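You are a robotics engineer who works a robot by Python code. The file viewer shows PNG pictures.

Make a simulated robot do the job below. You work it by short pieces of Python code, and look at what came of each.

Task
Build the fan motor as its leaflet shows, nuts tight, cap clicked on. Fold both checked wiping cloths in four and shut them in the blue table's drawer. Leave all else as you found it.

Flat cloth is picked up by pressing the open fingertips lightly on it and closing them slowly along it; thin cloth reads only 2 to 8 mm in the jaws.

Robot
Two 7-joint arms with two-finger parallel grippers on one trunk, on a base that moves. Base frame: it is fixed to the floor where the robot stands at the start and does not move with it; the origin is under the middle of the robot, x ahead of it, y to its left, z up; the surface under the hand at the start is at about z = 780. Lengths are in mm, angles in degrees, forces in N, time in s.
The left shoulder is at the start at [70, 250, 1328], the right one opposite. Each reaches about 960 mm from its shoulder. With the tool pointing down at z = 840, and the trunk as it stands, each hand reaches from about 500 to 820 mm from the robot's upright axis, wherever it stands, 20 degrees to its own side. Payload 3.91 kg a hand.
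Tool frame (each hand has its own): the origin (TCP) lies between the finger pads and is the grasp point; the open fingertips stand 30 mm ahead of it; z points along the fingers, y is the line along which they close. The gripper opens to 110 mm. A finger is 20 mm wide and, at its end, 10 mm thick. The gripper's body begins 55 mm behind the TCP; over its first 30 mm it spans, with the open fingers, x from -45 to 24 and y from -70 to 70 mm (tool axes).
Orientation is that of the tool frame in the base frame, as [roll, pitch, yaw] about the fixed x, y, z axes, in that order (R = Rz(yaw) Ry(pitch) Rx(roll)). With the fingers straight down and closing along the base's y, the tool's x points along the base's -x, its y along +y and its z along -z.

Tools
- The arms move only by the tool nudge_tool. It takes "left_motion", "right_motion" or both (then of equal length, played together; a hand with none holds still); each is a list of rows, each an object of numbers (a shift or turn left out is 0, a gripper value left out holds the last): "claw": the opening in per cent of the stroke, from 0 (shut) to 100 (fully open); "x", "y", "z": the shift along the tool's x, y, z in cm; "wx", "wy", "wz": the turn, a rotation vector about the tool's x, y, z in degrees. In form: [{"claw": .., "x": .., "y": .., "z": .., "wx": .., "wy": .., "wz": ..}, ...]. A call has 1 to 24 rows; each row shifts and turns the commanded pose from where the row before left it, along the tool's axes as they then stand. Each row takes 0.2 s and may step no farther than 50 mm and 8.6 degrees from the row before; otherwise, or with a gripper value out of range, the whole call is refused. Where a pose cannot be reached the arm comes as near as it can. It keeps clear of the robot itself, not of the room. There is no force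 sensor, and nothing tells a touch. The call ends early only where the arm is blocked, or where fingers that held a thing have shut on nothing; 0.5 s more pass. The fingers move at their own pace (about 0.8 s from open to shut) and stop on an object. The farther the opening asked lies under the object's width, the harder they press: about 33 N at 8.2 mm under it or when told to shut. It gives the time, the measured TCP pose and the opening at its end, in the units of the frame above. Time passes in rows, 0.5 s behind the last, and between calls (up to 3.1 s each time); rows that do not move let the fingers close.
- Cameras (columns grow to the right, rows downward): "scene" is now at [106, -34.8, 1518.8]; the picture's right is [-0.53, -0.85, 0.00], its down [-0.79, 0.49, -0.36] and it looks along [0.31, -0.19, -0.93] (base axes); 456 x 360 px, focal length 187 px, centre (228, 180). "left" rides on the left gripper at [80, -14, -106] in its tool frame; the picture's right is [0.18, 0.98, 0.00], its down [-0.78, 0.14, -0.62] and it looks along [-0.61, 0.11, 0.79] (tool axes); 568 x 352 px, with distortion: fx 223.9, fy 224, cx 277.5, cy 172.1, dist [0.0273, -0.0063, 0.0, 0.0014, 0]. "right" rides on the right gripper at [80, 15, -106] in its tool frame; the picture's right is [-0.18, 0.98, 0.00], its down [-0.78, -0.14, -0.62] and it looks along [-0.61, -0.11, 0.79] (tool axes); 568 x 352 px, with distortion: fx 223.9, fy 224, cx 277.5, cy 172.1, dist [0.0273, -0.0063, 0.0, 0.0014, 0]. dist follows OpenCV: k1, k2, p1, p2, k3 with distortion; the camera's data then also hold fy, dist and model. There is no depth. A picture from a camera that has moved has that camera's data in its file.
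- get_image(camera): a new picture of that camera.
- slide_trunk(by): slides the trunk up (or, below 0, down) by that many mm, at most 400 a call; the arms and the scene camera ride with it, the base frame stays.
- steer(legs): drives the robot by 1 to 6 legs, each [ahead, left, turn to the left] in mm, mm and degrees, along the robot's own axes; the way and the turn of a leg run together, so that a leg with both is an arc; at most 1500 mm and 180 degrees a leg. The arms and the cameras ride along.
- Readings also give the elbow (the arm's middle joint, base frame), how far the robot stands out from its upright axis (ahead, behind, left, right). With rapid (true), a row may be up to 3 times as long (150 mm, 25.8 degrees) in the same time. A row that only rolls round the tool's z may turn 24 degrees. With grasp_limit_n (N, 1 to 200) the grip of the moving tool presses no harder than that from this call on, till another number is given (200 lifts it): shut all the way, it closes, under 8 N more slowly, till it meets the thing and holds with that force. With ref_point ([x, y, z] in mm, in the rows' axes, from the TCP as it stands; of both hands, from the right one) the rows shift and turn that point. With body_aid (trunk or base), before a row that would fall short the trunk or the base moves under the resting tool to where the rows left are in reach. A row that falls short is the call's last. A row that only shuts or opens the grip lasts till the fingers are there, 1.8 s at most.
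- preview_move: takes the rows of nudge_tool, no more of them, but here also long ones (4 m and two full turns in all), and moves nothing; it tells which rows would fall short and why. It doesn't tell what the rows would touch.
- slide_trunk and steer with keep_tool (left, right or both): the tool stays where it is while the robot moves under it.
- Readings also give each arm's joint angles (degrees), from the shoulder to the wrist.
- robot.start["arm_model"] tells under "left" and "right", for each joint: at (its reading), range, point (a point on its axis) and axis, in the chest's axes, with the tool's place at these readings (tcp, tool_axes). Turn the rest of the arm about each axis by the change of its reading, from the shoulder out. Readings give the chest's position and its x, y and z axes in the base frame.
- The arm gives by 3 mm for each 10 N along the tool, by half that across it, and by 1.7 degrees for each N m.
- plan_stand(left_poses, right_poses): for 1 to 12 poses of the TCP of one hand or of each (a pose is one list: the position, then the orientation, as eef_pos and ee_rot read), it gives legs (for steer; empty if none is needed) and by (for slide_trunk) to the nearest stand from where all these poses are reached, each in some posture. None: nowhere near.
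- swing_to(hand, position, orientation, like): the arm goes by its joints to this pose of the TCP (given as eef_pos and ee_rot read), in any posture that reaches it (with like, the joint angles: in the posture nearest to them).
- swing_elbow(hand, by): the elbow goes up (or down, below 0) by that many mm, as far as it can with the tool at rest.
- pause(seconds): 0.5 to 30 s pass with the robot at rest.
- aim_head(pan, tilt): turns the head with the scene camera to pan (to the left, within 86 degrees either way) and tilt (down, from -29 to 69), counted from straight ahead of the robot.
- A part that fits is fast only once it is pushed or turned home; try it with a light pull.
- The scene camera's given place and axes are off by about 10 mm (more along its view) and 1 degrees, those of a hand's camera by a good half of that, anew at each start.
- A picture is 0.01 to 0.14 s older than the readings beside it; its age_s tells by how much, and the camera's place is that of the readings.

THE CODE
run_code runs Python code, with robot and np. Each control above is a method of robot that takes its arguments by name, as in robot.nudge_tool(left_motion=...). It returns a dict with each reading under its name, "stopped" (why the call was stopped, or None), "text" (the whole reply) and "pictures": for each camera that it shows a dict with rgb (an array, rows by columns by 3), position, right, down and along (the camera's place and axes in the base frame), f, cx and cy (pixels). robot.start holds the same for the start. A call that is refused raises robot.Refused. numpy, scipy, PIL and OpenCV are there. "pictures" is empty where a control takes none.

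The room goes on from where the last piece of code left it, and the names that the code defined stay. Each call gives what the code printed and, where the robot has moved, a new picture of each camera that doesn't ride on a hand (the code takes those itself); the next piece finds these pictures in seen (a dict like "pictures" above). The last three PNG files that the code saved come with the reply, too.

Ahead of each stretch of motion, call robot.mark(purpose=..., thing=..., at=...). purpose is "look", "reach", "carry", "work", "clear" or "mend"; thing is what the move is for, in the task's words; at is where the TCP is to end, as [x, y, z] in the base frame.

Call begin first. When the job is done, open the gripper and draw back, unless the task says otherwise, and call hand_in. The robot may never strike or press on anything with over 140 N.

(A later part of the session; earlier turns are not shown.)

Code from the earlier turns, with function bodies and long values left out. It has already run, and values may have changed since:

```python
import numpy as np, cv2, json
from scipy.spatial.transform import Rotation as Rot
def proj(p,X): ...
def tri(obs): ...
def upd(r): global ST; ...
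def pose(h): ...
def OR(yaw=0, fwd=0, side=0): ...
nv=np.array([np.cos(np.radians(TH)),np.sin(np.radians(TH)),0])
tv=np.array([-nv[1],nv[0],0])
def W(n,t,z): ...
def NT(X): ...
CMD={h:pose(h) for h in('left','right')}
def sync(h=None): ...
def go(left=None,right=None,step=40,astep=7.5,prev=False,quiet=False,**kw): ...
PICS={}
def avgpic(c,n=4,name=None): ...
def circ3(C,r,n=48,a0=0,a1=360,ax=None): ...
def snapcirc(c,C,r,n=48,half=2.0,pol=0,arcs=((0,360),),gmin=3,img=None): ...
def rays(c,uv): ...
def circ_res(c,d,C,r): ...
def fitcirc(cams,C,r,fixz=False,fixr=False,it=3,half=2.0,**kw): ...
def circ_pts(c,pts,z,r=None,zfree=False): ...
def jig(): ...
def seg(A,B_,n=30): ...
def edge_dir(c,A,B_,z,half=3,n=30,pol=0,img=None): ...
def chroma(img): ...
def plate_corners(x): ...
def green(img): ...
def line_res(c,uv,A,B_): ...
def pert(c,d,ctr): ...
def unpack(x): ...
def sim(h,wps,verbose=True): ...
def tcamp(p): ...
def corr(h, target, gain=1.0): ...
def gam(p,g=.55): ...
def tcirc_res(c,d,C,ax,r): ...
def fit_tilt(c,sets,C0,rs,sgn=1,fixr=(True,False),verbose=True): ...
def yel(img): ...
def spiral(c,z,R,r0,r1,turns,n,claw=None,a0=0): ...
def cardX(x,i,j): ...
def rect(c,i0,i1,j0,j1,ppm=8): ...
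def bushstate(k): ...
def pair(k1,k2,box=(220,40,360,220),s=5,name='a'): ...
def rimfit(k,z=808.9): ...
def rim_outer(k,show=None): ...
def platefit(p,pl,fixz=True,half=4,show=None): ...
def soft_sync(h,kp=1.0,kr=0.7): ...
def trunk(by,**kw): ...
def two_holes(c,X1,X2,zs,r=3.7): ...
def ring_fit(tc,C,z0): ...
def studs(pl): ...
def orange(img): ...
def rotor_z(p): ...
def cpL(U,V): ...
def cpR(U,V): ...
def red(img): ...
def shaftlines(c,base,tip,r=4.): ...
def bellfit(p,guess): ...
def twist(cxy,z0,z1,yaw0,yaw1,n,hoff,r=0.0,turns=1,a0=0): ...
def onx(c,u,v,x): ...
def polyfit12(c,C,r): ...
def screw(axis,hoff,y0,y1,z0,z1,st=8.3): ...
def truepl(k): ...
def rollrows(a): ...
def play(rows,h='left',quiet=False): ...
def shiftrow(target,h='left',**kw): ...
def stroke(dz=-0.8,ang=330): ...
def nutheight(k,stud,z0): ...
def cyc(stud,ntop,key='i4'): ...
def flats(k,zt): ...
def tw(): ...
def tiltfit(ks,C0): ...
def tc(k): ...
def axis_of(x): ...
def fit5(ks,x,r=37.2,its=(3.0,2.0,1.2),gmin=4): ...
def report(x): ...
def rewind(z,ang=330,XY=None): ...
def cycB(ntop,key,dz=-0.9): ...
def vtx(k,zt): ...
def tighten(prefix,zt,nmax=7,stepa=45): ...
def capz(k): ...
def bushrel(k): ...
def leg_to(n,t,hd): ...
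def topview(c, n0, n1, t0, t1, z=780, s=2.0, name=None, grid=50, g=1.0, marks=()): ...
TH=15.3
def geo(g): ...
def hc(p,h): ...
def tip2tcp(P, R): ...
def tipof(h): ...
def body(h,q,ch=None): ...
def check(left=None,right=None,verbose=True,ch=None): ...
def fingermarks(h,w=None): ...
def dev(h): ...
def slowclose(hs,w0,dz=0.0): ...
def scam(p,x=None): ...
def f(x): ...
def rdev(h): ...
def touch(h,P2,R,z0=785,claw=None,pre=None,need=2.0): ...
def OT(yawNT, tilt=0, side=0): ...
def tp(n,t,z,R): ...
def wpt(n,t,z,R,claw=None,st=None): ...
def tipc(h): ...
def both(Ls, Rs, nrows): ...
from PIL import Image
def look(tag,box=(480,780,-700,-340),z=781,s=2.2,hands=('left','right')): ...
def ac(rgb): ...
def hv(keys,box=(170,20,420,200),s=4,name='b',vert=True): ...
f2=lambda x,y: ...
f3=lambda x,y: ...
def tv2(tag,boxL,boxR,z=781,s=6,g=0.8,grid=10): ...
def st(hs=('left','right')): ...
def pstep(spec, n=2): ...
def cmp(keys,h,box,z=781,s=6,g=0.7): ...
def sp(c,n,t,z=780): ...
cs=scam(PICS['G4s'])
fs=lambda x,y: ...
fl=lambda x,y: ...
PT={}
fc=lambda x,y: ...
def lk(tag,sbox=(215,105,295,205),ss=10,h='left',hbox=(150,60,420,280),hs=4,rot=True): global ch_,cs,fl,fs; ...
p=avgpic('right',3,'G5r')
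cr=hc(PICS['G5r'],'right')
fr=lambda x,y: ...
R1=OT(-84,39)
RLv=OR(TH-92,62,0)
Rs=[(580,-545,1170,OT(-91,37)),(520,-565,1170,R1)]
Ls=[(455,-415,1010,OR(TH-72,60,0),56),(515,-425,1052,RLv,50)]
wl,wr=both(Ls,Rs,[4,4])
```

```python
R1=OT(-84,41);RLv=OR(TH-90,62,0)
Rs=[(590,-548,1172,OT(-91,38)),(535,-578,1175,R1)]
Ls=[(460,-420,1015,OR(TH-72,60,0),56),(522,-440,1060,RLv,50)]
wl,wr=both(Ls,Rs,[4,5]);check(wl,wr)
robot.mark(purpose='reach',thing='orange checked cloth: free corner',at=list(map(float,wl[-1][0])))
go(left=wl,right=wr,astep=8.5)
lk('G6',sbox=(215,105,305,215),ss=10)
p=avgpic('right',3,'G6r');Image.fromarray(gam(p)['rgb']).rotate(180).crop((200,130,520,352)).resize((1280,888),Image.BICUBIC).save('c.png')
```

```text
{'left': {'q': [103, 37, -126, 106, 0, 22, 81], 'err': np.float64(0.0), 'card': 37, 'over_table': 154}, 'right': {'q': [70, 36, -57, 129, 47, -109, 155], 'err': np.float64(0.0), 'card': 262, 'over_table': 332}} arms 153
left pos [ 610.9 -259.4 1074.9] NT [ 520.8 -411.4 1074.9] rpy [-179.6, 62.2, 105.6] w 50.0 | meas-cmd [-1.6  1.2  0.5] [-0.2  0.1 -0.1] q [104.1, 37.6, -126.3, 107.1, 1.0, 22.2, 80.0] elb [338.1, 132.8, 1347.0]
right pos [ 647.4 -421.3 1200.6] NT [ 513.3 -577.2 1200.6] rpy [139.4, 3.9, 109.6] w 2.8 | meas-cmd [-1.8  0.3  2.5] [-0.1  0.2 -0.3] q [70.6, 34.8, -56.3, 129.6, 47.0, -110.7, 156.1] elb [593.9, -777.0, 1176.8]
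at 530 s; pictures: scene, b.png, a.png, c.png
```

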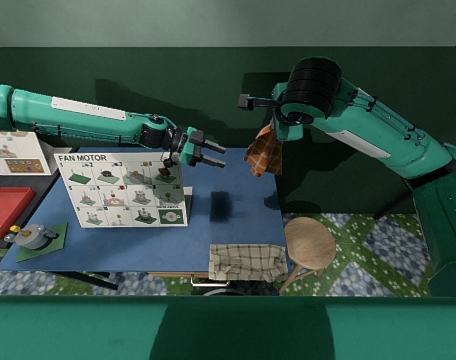

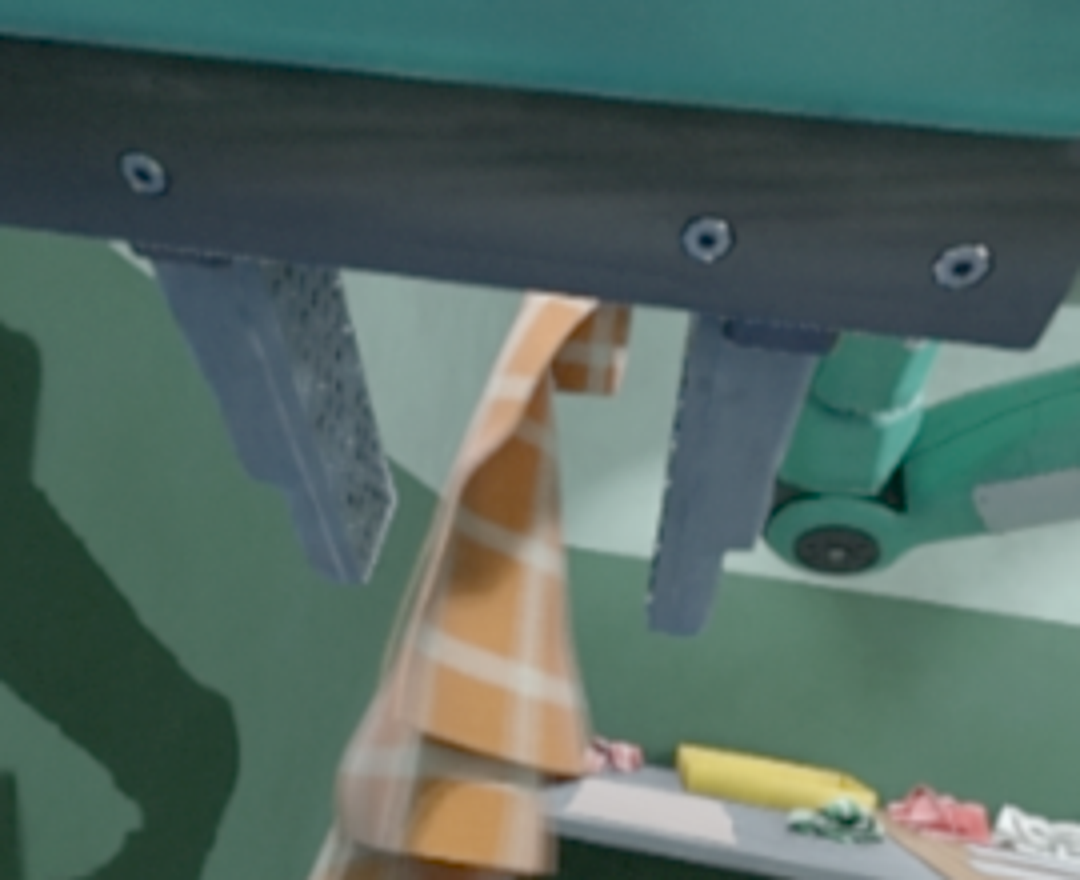

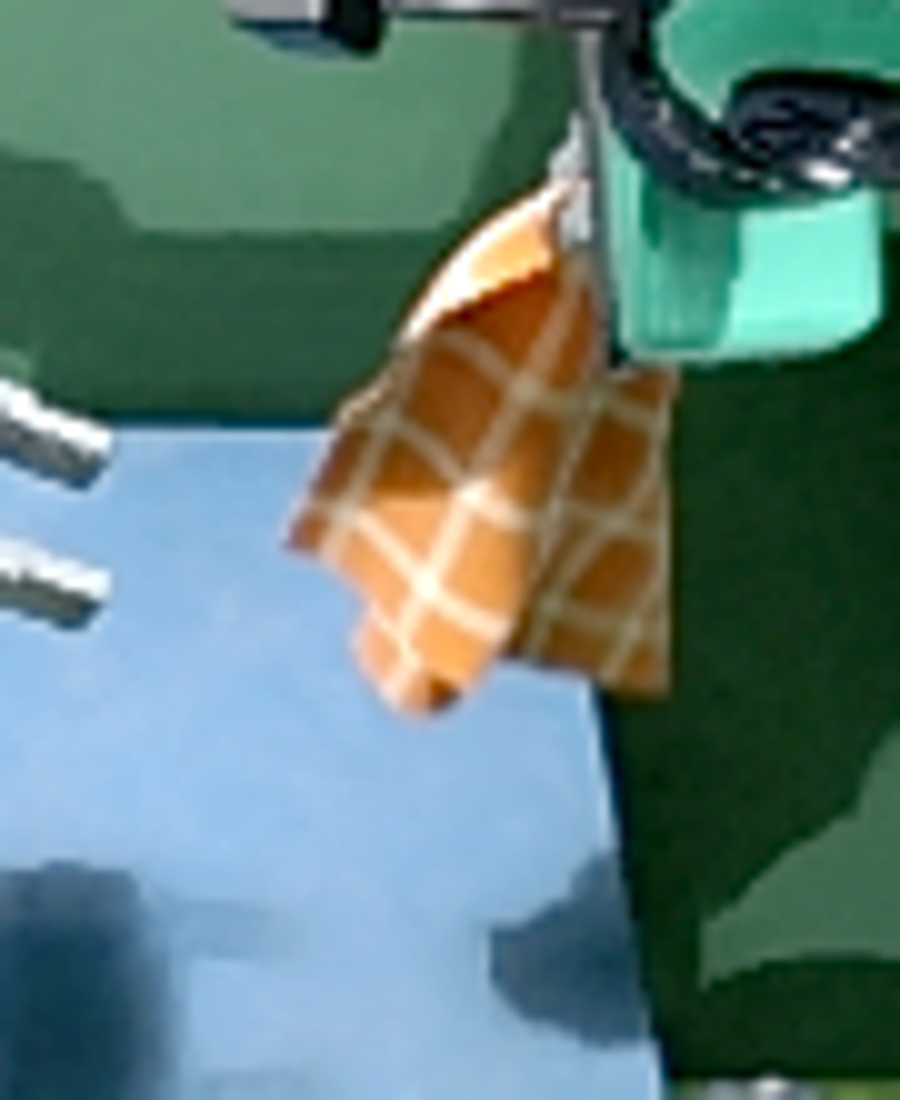

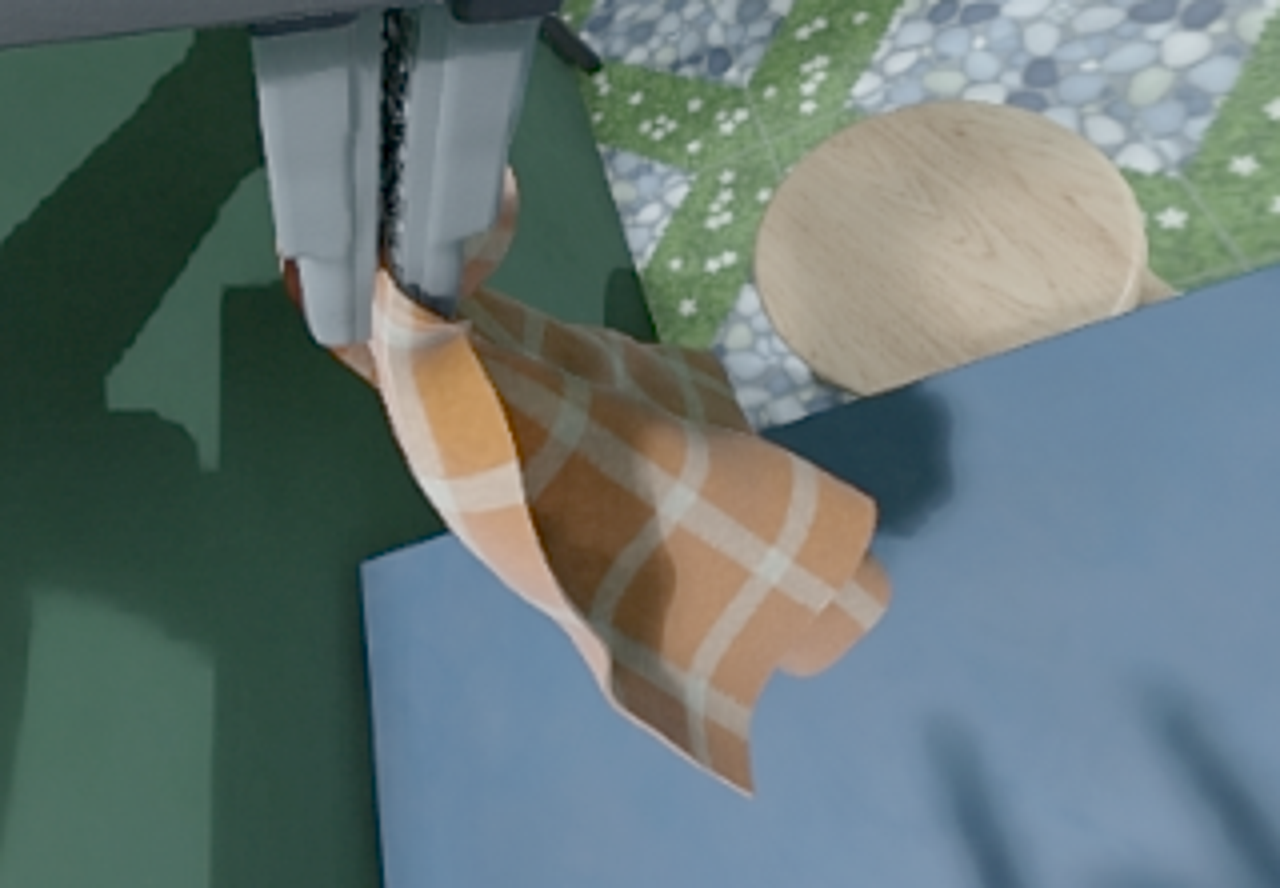

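```python
lk('G6',sbox=(230,125,290,185),ss=16,hbox=(190,110,370,310),hs=5)
p=avgpic('right',3,'G6r');Image.fromarray(gam(p)['rgb']).rotate(180).crop((280,180,440,352)).resize((960,1032),Image.BICUBIC).save('c.png')
```

```text
at 530 s; pictures: b.png, a.png, c.png
```

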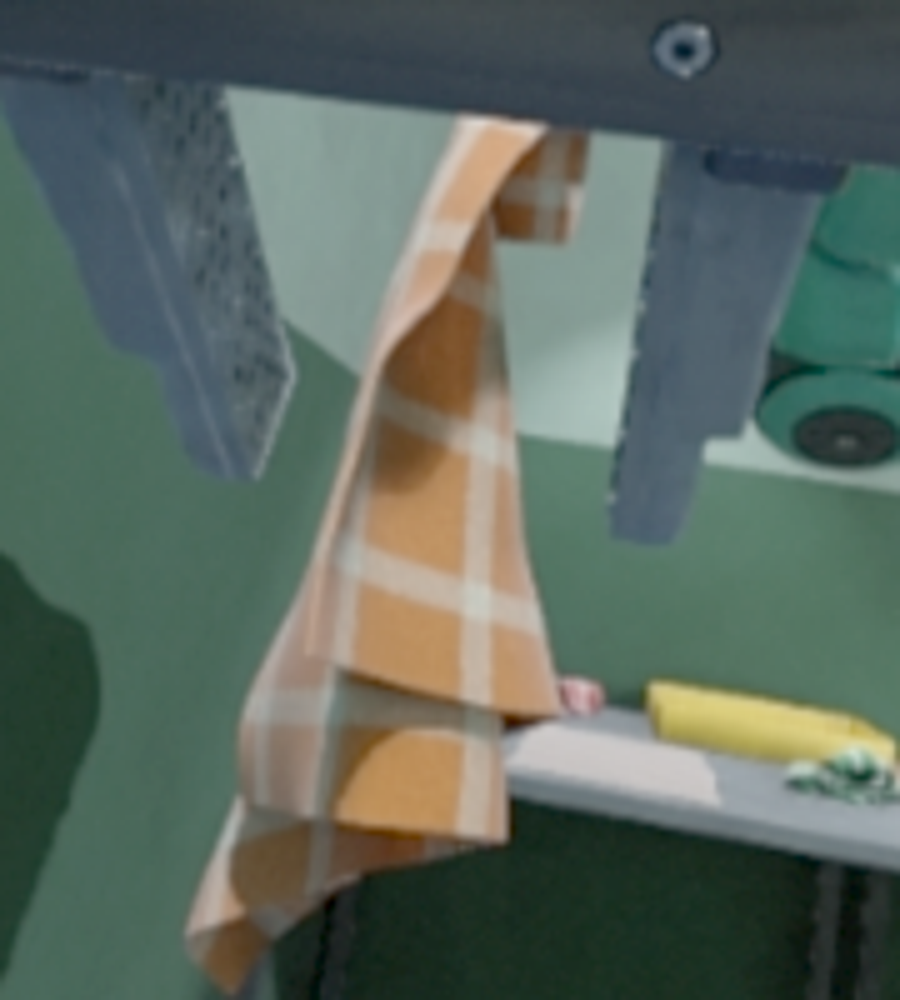

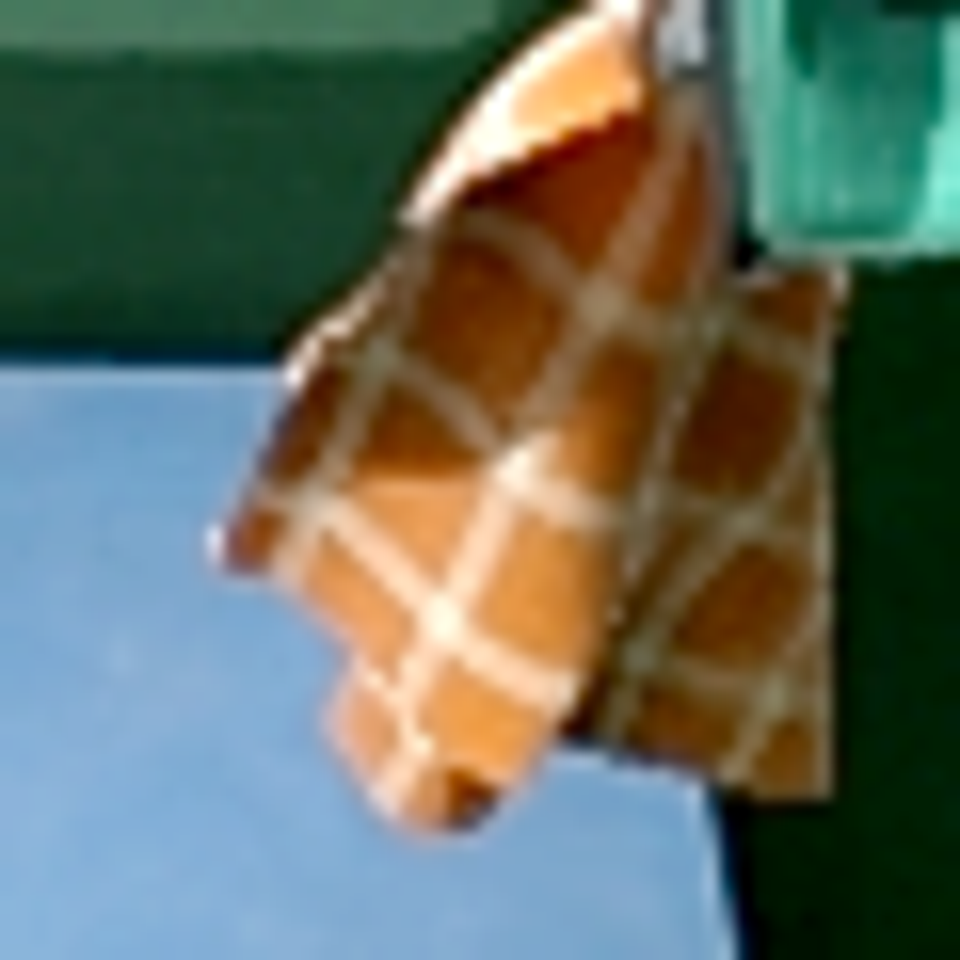

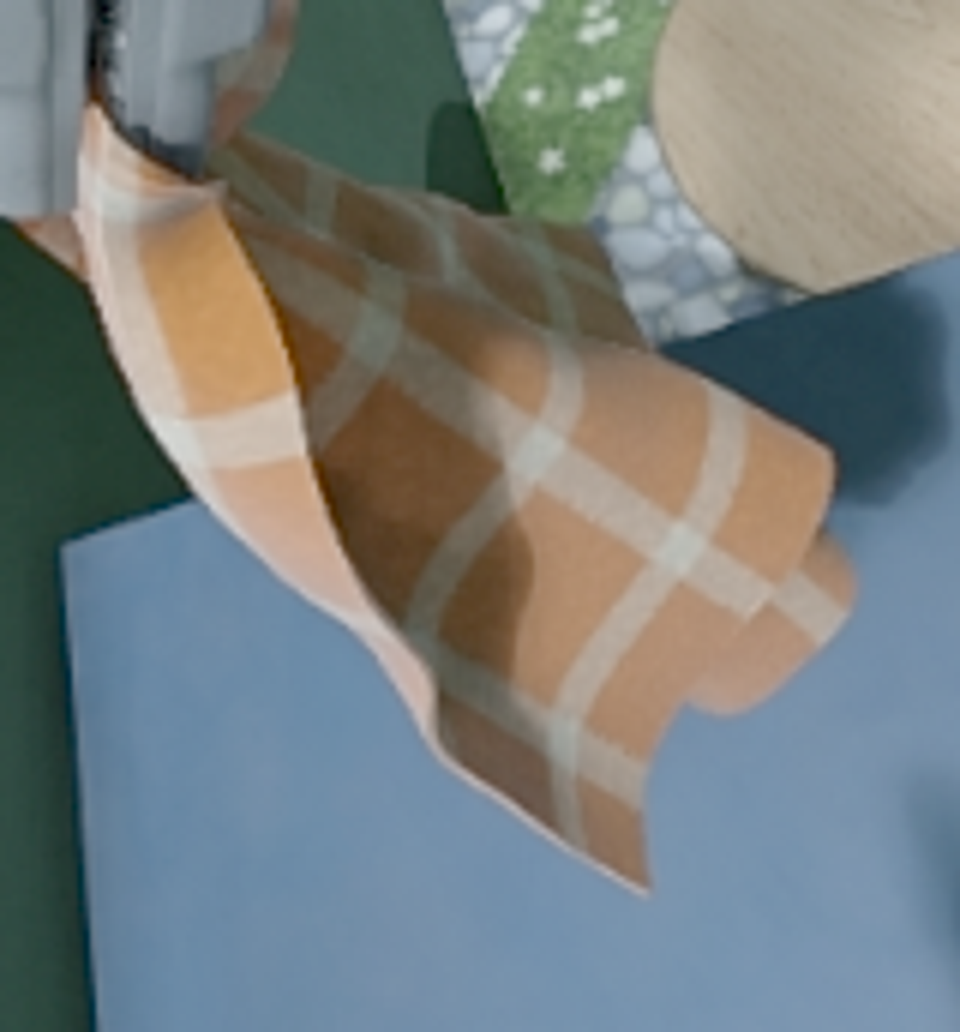

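```python
cr=hc(PICS['G6r'],'right');fr=lambda x,y:(567.5-(280+x/6),351.5-(180+y/6))
for nm,a,b,c in [('E',(207,560),(650,893),(312,652)),('x0',(315,510),(565,735),(350,557)),('side',(283,580),(642,790),(343,668)),('top',(250,495),(578,853),(322,550)),('x1',(443,622),(680,552),(477,598))]:
    X,r=tri([(cs,*fs(*a)),(cr,*fr(*b)),(ch_,*fl(*c))]);PT[nm]=X;X2,r2=tri([(cs,*fs(*a)),(ch_,*fl(*c))]);X3,r3=tri([(cr,*fr(*b)),(ch_,*fl(*c))]);print(nm,NT(X),r,NT(X2),NT(X3))
e_top=PT['top']-PT['E'];e_side=PT['side']-PT['E'];print(np.linalg.norm(e_top),np.linalg.norm(e_side),NT(e_top/np.linalg.norm(e_top)*100),NT(e_side/np.linalg.norm(e_side)*100))
print('left tip seen by scene',proj(cs,tipof('left')))
```

```text
E [ 551.8 -505.3 1021.9] [array([0.8, 1.1]), array([ 0.3, -3.5]), array([1.2, 2.4])] [ 552.  -502.7 1022.4] [ 551.1 -508.1 1019.6]
x0 [ 551.2 -526.7 1040. ] [array([0.7, 0.7]), array([ 0.2, -2.9]), array([0.5, 1.3])] [ 551.4 -524.5 1040.2] [ 550.8 -529.2 1038.6]
side [ 548.8 -520.7 1018.3] [array([0.5, 1.2]), array([ 0.1, -1.8]), array([1.8, 2.8])] [ 548.9 -519.3 1018.5] [ 547.9 -522.7 1015.8]
top [ 554.2 -511.9 1041.1] [array([0.4, 0.7]), array([ 0.9, -1.6]), array([0.5, 1.3])] [ 554.7 -510.9 1041.3] [ 553.6 -513.1 1039.7]
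x1 [ 524.4 -551.  1034.6] [array([0.4, 0.7]), array([-0.3, -1.6]), array([1. , 1.6])] [ 524.5 -549.6 1034.6] [ 523.8 -552.9 1033. ]
20.410719294798824 16.155392463524546 [ 11.6 -32.1  94. ] [-18.5 -95.6 -22.7]
left tip seen by scene [[222.25929215 161.22916499]]
at 530 s; pictures: none, as the robot has not moved
```

```python
RLg=OR(TH-92,62,0)
w=[wpt(551,-485,1048,RLg,32,25.),wpt(552,-532,1022.5,RLg,None,16.)]
check(w,None)
go(left=w,quiet=True);st(('left',))
lk('G7',sbox=(225,125,285,185),ss=16,hbox=(190,110,370,310),hs=5)
p=avgpic('right',2,'G7r');Image.fromarray(gam(p)['rgb']).rotate(180).crop((280,180,460,352)).resize((1080,1032),Image.BICUBIC).save('c.png')
```

```text
{'left': {'q': [96, 23, -122, 94, 3, 22, 80], 'err': np.float64(0.0), 'card': 11, 'over_table': 203}, 'right': {'q': [70, 36, -56, 129, 46, -109, 155], 'err': np.float64(0.0), 'card': 308, 'over_table': 333}} arms 117
l tip [ 551.7 -526.9 1014.4] dev [-0.5  0.6  0.2] rdev [0.18 0.   0.09] w 32.0
at 532 s; pictures: scene, b.png, a.png, c.png
```

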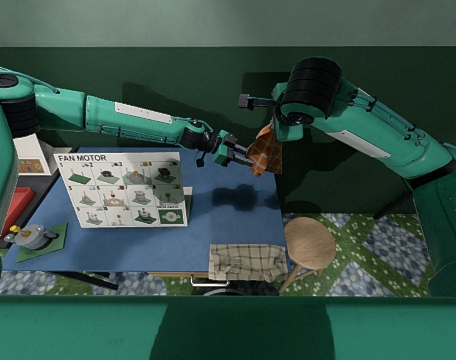

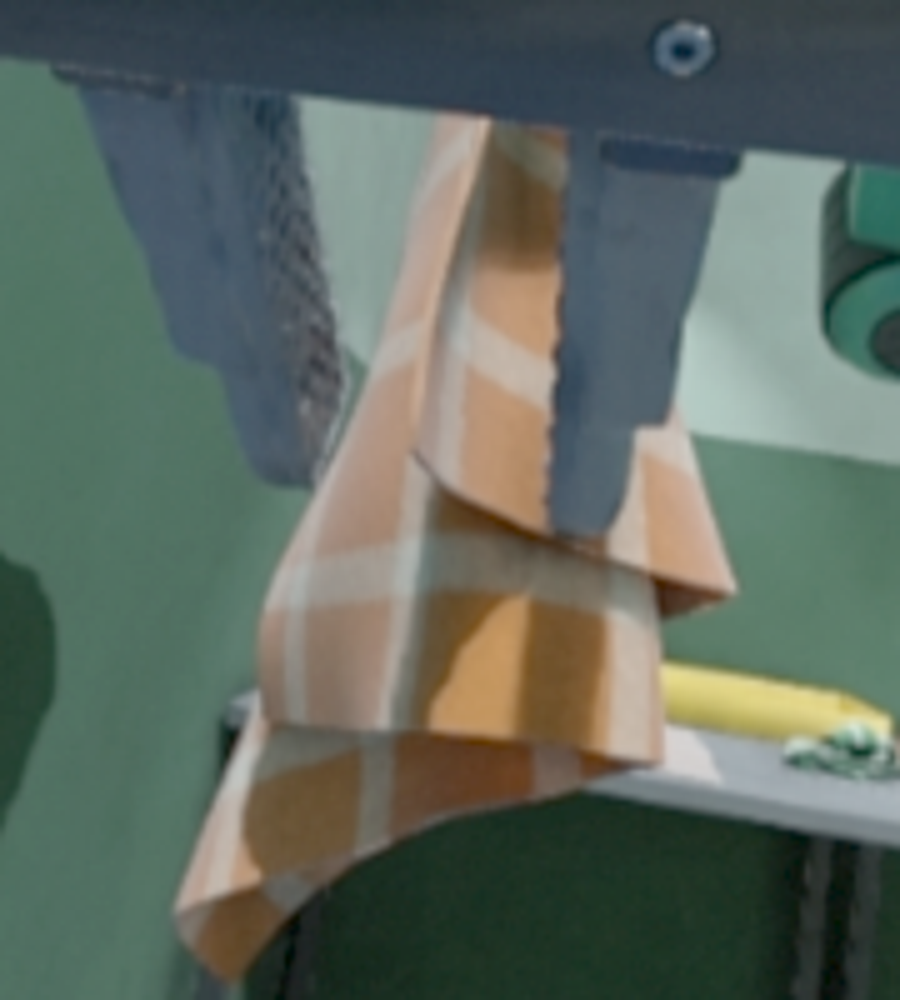

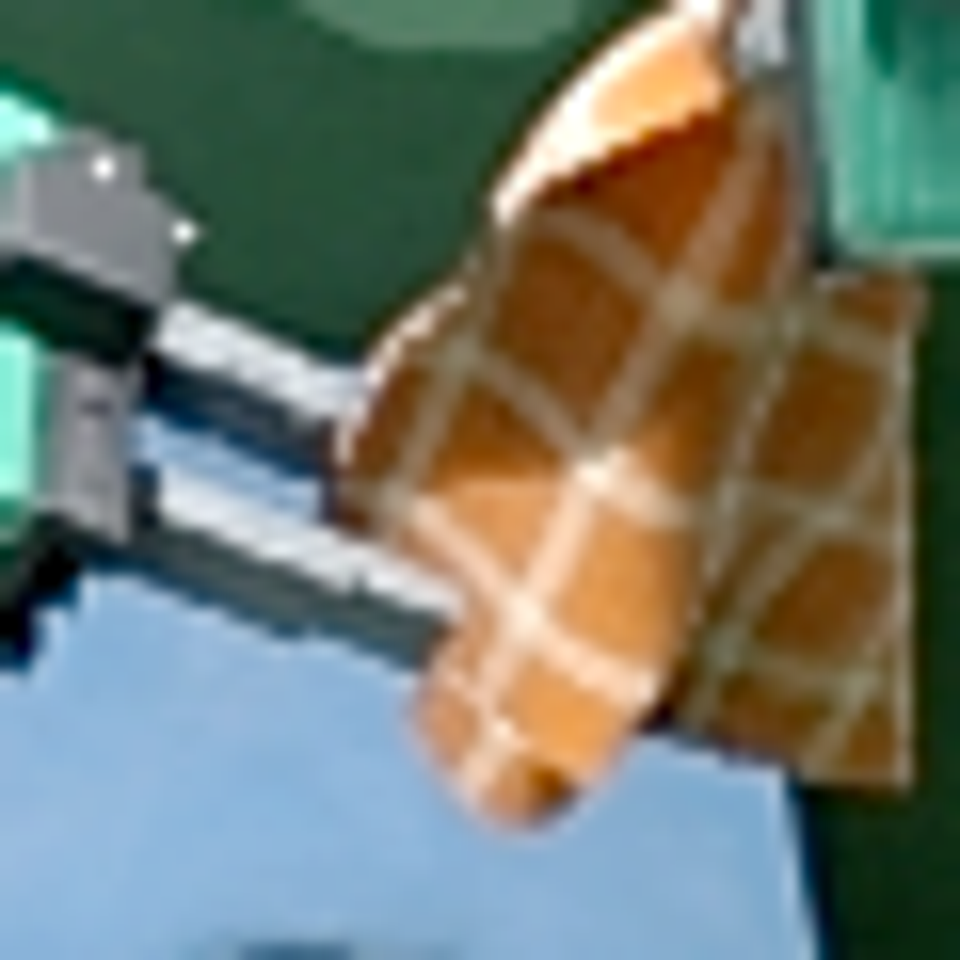

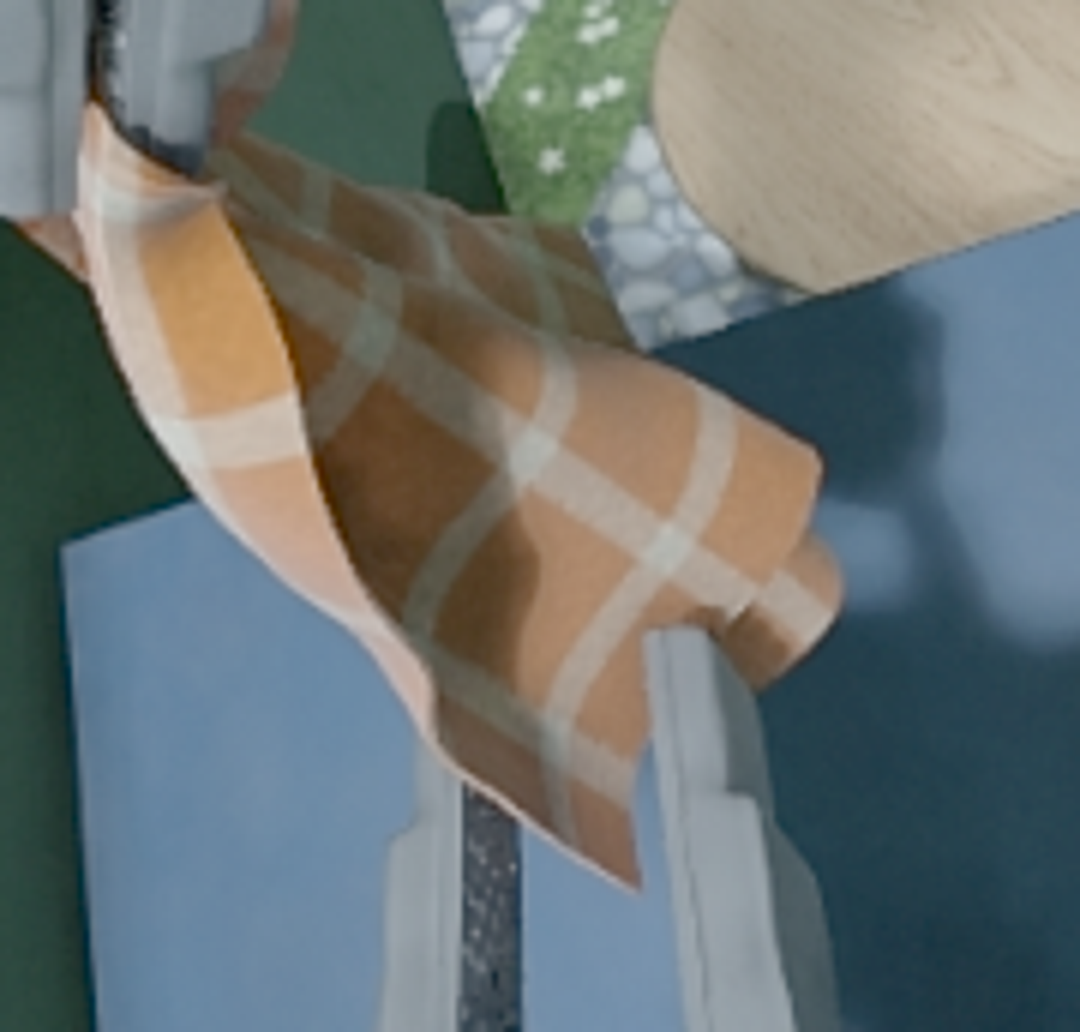

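```python
cr=hc(PICS['G7r'],'right');pL,RLm=pose('left')
for nm,a,b,c in [('E',(325,520),(640,888),(415,455)),('side',(385,545),(633,790),(448,490)),('top',(345,470),(568,848),(422,335))]:
    X,r=tri([(cr,*fr(*b)),(ch_,*fl(*c))]);print(nm,NT(X),r,(RLm.T@(X-pL)).round(1))
for s_ in(-16,16):
    X=pL+RLm@[-10,s_,30.6];u,v=proj(cr,X)[0];print('finger top corner in right cam',((567.5-u-280)*6).round(),((351.5-v-180)*6).round())
```

```text
E [ 552.6 -509.3 1019.7] [array([-0.2,  0.1]), array([0.3, 0.2])] [13.1  0.2 12.6]
side [ 549.6 -523.1 1016.5] [array([-0.8,  0.2]), array([1. , 0.5])] [ 9.4 -2.3 26.3]
top [ 555.6 -514.7 1036.3] [array([-0.7,  0.2]), array([0.9, 0.5])] [-4.1  3.3  9.5]
finger top corner in right cam 658.0 682.0
finger top corner in right cam 482.0 711.0
at 532 s; pictures: none, as the robot has not moved
```

```python
upd(robot.nudge_tool(left_motion=[{'z':0.4,'claw':16},{'claw':0}]));sync('left');st()
RL=OT(-80,20);RR=OT(-88,30)
for Ls,Rs in [([(548,-500,1060,OR(TH-90,50,0)),(540,-455,1100,RL)],[(537,-595,1150,OT(-86,36)),(540,-612,1100,RR)])]:
    wl,wr=both(Ls,Rs,[3,5]);check(wl,wr)
```

```text
l tip [ 551.  -530.7 1012.9] dev [0. 0. 0.] rdev [0. 0. 0.] w 2.0 | r tip [ 533.1 -568.9 1176.3] dev [-1.  -0.5  2. ] rdev [ 0.27 -0.19  0.27] w 2.8
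{'left': {'q': [144, -11, -147, 106, -48, 29, 172], 'err': np.float64(1.5), 'card': 42, 'over_table': 227}, 'right': {'q': [62, 40, -56, 125, 51, -104, 154], 'err': np.float64(0.0), 'card': 288, 'over_table': 301}} arms -1
at 533 s; pictures: scene
```

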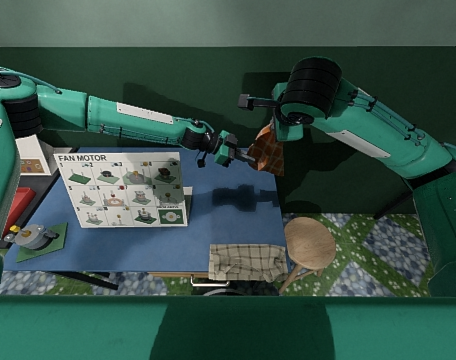

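```python
def Rn(a): return Rot.from_rotvec(np.radians(a)*nv).as_matrix()
def Rt_(a): return Rot.from_rotvec(np.radians(a)*tv).as_matrix()
def tipP(h): return CMD[h][0]+CMD[h][1]@[0,0,30.6]
PL0,PR0=tipP('left'),tipP('right');RL0,RR0=CMD['left'][1],CMD['right'][1];print(NT(PL0),NT(PR0))
def swing(phis,ends,tl,tr):
    Ls=[];Rs=[]
    for a,e,k,k2 in zip(phis,ends,tl,tr):
        PLi=W(*e);PRi=PLi+Rn(a)@(PR0-PL0)*0.97
        Ls.append((*NT(PLi),Rt_(-k)@Rn(min(a,66))@RL0));Rs.append((*NT(PRi),Rn(a*0.8)@Rt_(k2)@RR0))
    return Ls,Rs
Ls,Rs=swing([25,50,70,88],[(548,-510,1045),(545,-485,1080),(542,-465,1115),(540,-455,1145)],[0,0,6,15],[4,10,16,22])
for k in (1,2,3,4):
    wl,wr=both(Ls[:k],Rs[:k],[4,4,3,3][:k]);check(wl,wr)
print([np.round(r[:3]) for r in Rs]);go(left=wl,right=wr,astep=8.5,prev=True)
```

```text
[ 550.8 -535.1 1021.2] [ 535. -578. 1175.]
{'left': {'q': [121, 7, -142, 96, 3, 25, 99], 'err': np.float64(0.0), 'card': 47, 'over_table': 226}, 'right': {'q': [58, 47, -43, 131, 57, -91, 156], 'err': np.float64(0.0), 'card': 315, 'over_table': 298}} arms 110
{'left': {'q': [132, -5, -147, 92, -14, 41, 125], 'err': np.float64(0.0), 'card': 47, 'over_table': 226}, 'right': {'q': [43, 55, -31, 128, 71, -70, 152], 'err': np.float64(0.0), 'card': 315, 'over_table': 273}} arms 108
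{'left': {'q': [139, -12, -147, 92, -25, 49, 138], 'err': np.float64(0.0), 'card': 47, 'over_table': 226}, 'right': {'q': [31, 55, -24, 124, 85, -57, 142], 'err': np.float64(0.0), 'card': 315, 'over_table': 245}} arms 108
{'left': {'q': [146, -12, -147, 99, -30, 42, 144], 'err': np.float64(0.0), 'card': 47, 'over_table': 226}, 'right': {'q': [22, 50, -19, 118, 100, -53, 128], 'err': np.float64(0.0), 'card': 315, 'over_table': 200}} arms 108
[array([ 533., -611., 1163.]), array([ 530., -626., 1144.]), array([ 527., -619., 1127.]), array([ 525., -606., 1109.])]
14 rows: every row is in reach
at 534 s; pictures: scene
```

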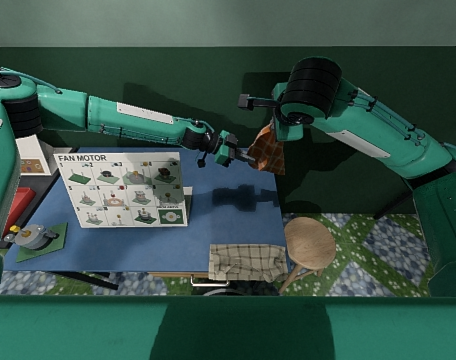

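```python
Lr=[OR(TH-58,58,0),OR(TH-52,40,0),OT(-68,24,-12),OT(-80,24,0)]
Ls=[(*l[:3],R_) for l,R_ in zip(Ls,Lr)]
for k in (1,2,3,4):
    wl,wr=both(Ls[:k],Rs[:k],[5,4,4,3][:k]);check(wl,wr)
go(left=wl,right=wr,astep=8.5,prev=True);
```

```text
{'left': {'q': [102, 26, -122, 115, 13, -24, 90], 'err': np.float64(0.0), 'card': 54, 'over_table': 209}, 'right': {'q': [58, 47, -43, 131, 57, -91, 156], 'err': np.float64(0.0), 'card': 313, 'over_table': 298}} arms 118
{'left': {'q': [130, 9, -142, 114, 44, -12, 93], 'err': np.float64(0.0), 'card': 54, 'over_table': 209}, 'right': {'q': [43, 55, -31, 128, 71, -70, 152], 'err': np.float64(0.0), 'card': 313, 'over_table': 273}} arms 118
{'left': {'q': [138, 3, -139, 111, 101, -28, 29], 'err': np.float64(0.4), 'card': 54, 'over_table': 209}, 'right': {'q': [31, 55, -24, 124, 85, -57, 142], 'err': np.float64(0.0), 'card': 313, 'over_table': 246}} arms 118
{'left': {'q': [139, 2, -134, 107, 109, -44, 7], 'err': np.float64(0.4), 'card': 54, 'over_table': 209}, 'right': {'q': [22, 50, -19, 118, 100, -53, 128], 'err': np.float64(0.0), 'card': 313, 'over_table': 201}} arms 118
16 rows: every row is in reach
at 534 s; pictures: scene
```

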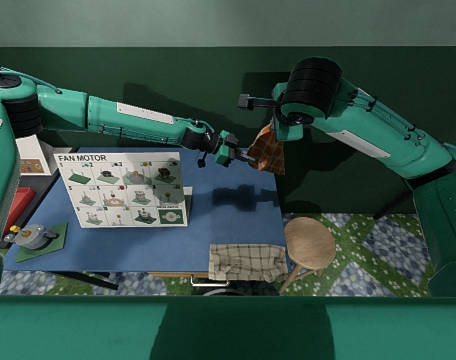

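```python
robot.mark(purpose='carry',thing='orange checked cloth: hang it from the left hand',at=list(map(float,wl[-1][0])))
go(left=wl,right=wr,astep=8.5)
lk('G8',sbox=(190,100,310,220),ss=8,hbox=(100,60,470,352),hs=3)
p=avgpic('right',2,'G8r');Image.fromarray(gam(p)['rgb']).resize((1136,704),Image.BICUBIC).save('c.png')
```

```text
left pos [ 629.7 -299.4 1172.5] NT [ 528.4 -454.9 1172.5] rpy [156.5, 4.2, 114.6] w 2.0 | meas-cmd [ 0.8  0.3 -0.5] [-0.2  0.1  0.1] q [134.9, 6.2, -128.6, 107.9, 102.5, -50.3, 9.9] elb [365.0, -70.8, 1551.9]
right pos [ 661.7 -474.4 1120.1] NT [ 513.1 -632.2 1120.1] rpy [146.8, -67.7, 120.1] w 2.8 | meas-cmd [-1.7  0.1  1.8] [-0.  -0.  -0.4] q [23.7, 51.8, -21.3, 118.9, 100.7, -50.4, 129.0] elb [422.9, -923.1, 1054.1]
at 540 s; pictures: scene, b.png, a.png, c.png
```

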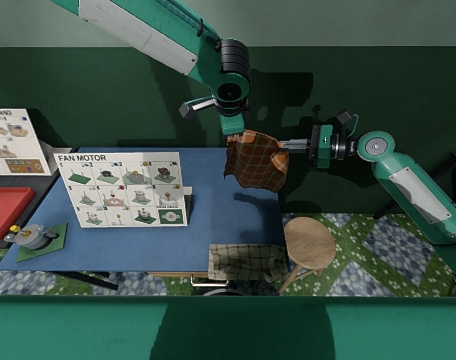

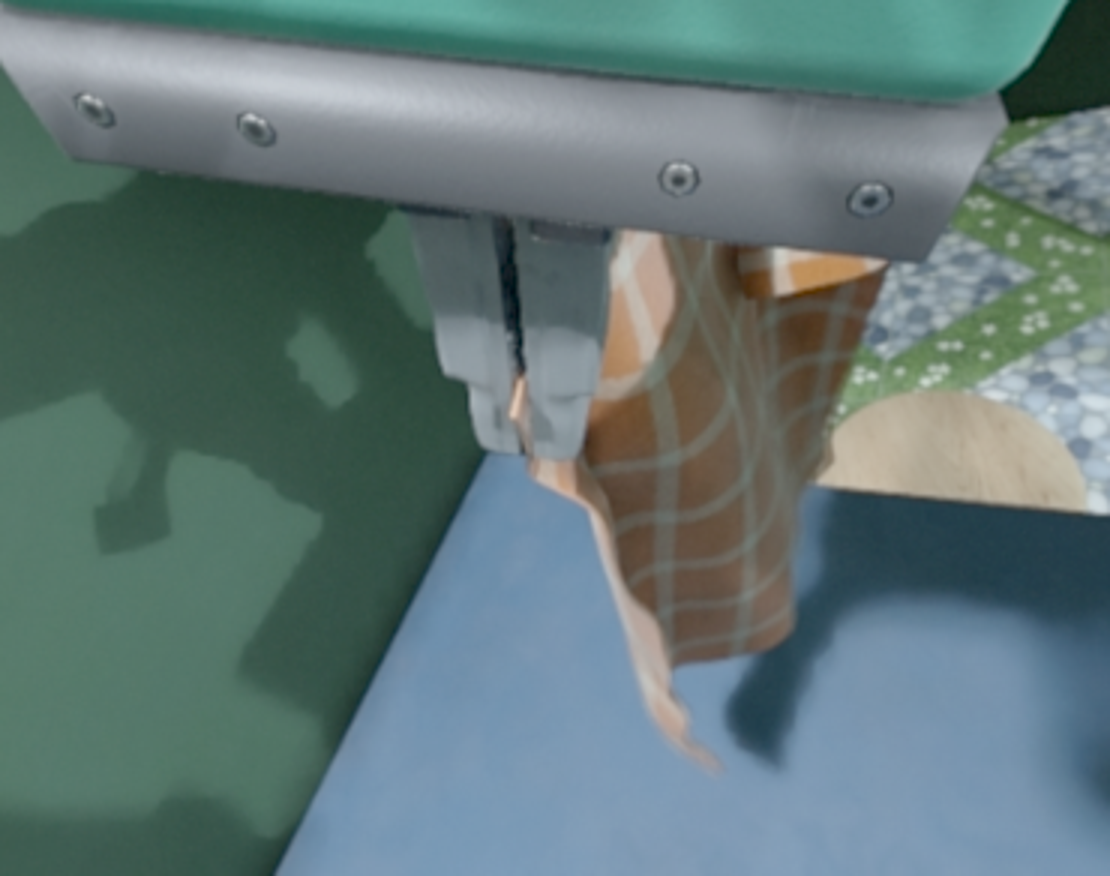

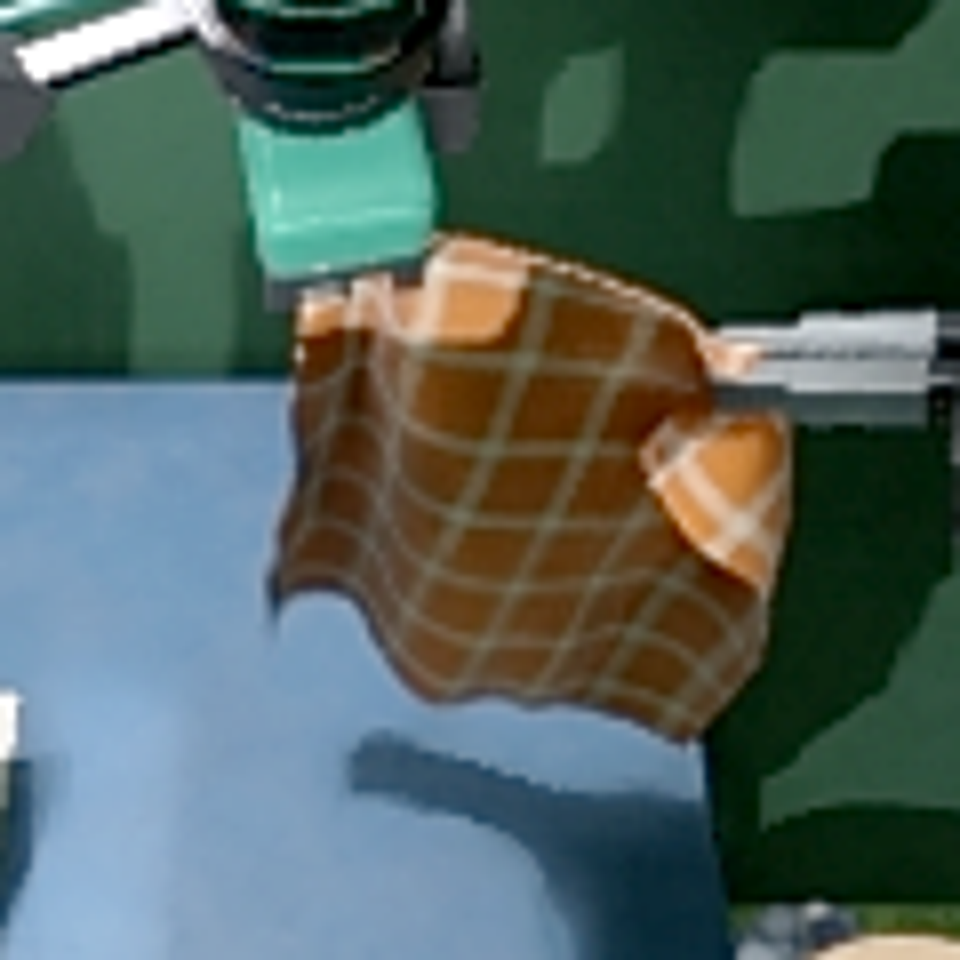

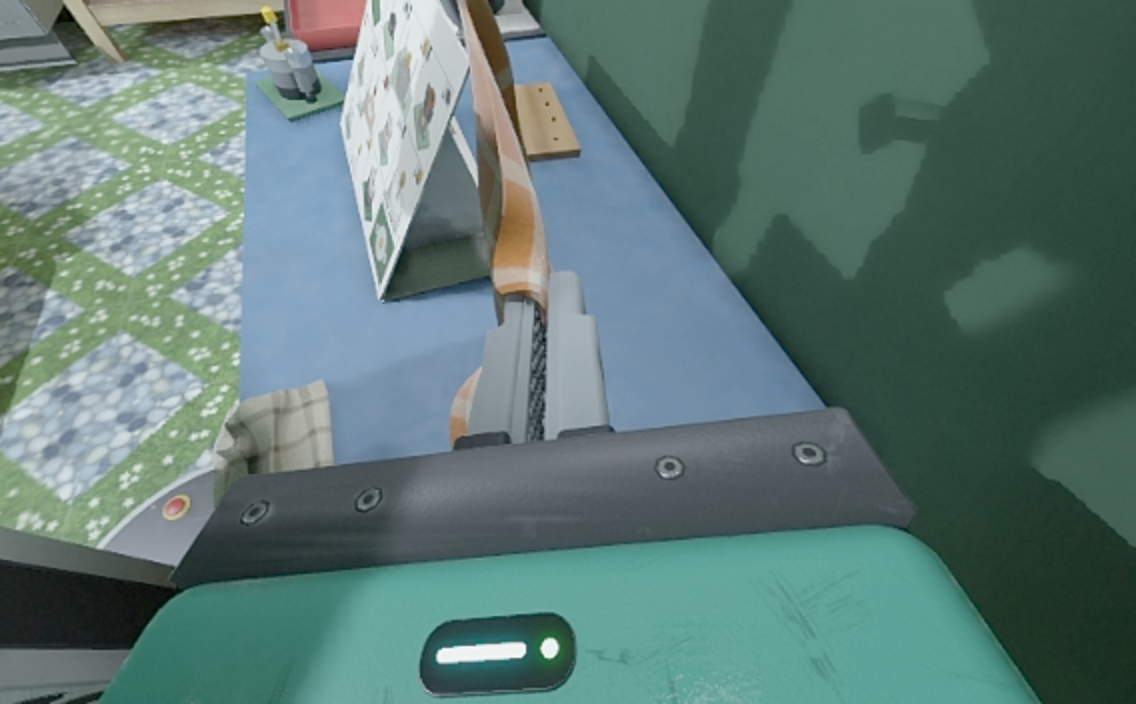

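```python
RRc=CMD['right'][1];RL=OT(-85,15,30);RR=Rn(8)@RRc
Ls=[(540,-455,1160,OT(-82,20,14)),(540,-455,1175,RL)]
Rs=[(530,-590,1090,Rn(4)@RRc),(535,-556,1060,RR)]
wl,wr=both(Ls,Rs,[3,3]);check(wl,wr)
RRv=OR(TH-100,-62,0)
w1,w2=both(Ls+[Ls[-1]]*2,Rs+[(520,-620,1075,RR),(510,-690,1035,RRv)],[3,3,2,4]);check(w1,w2);go(left=w1,right=w2,prev=True);
```

```text
{'left': {'q': [133, -9, -128, 88, 117, -82, -14], 'err': np.float64(0.0), 'card': 192, 'over_table': 416}, 'right': {'q': [19, 42, -24, 113, 101, -46, 120], 'err': np.float64(0.0), 'card': 267, 'over_table': 156}} arms 114
{'left': {'q': [133, -9, -128, 88, 117, -82, -14], 'err': np.float64(0.0), 'card': 192, 'over_table': 416}, 'right': {'q': [20, 57, -19, 107, 113, -66, 119], 'err': np.float64(0.0), 'card': 267, 'over_table': 156}} arms 114
12 rows: every row is in reach
at 540 s; pictures: scene
```

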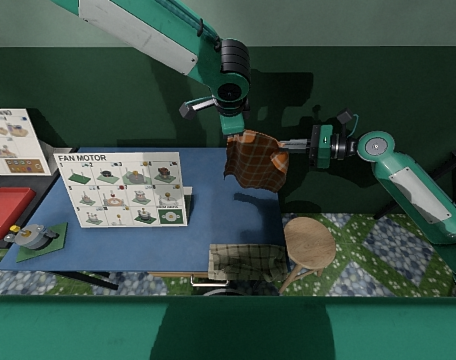

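```python
go(left=wl,right=wr,astep=8.5,quiet=True)
robot.mark(purpose='reach',thing='orange checked cloth: second corner of the held edge',at=list(map(float,tp(520,-680,1010,RRv))))
upd(robot.nudge_tool(right_motion=[{'claw':36}]))
go(right=[wpt(526,-615,1070,RR,None,25.),wpt(518,-690,1025,RRv,44,30.)])
print(robot.get_image(camera='scene')['time'])
```

```text
right pos [ 682.8 -555.5 1040.7] NT [ 512.  -716.  1040.7] rpy [-180.0, -61.7, 95.2] w 43.8 | meas-cmd [-1.4  0.3  1.3] [-0.3 -0.  -0.1] q [20.4, 56.4, -20.8, 106.3, 111.9, -65.4, 119.0] elb [407.0, -948.1, 1071.9]
Traceback (most recent call last):
  File "code288", line 5, in <module>
    print(robot.get_image(camera='scene')['time'])
          ~~~~~~~~~~~~~~~~~~~~~~~~~~~~~~~^^^^^^^^
KeyError: 'time'
at 545 s; pictures: scene
```

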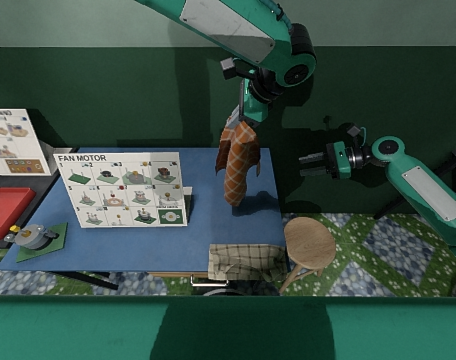

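```python
lk('G9',sbox=(195,105,305,215),ss=9,h='right',hbox=(100,0,470,230),hs=3,rot=False)
p=avgpic('left',2,'G9l');Image.fromarray(gam(p)['rgb']).resize((1136,704),Image.BICUBIC).save('c.png')
```

```text
at 549 s; pictures: b.png, a.png, c.png
```

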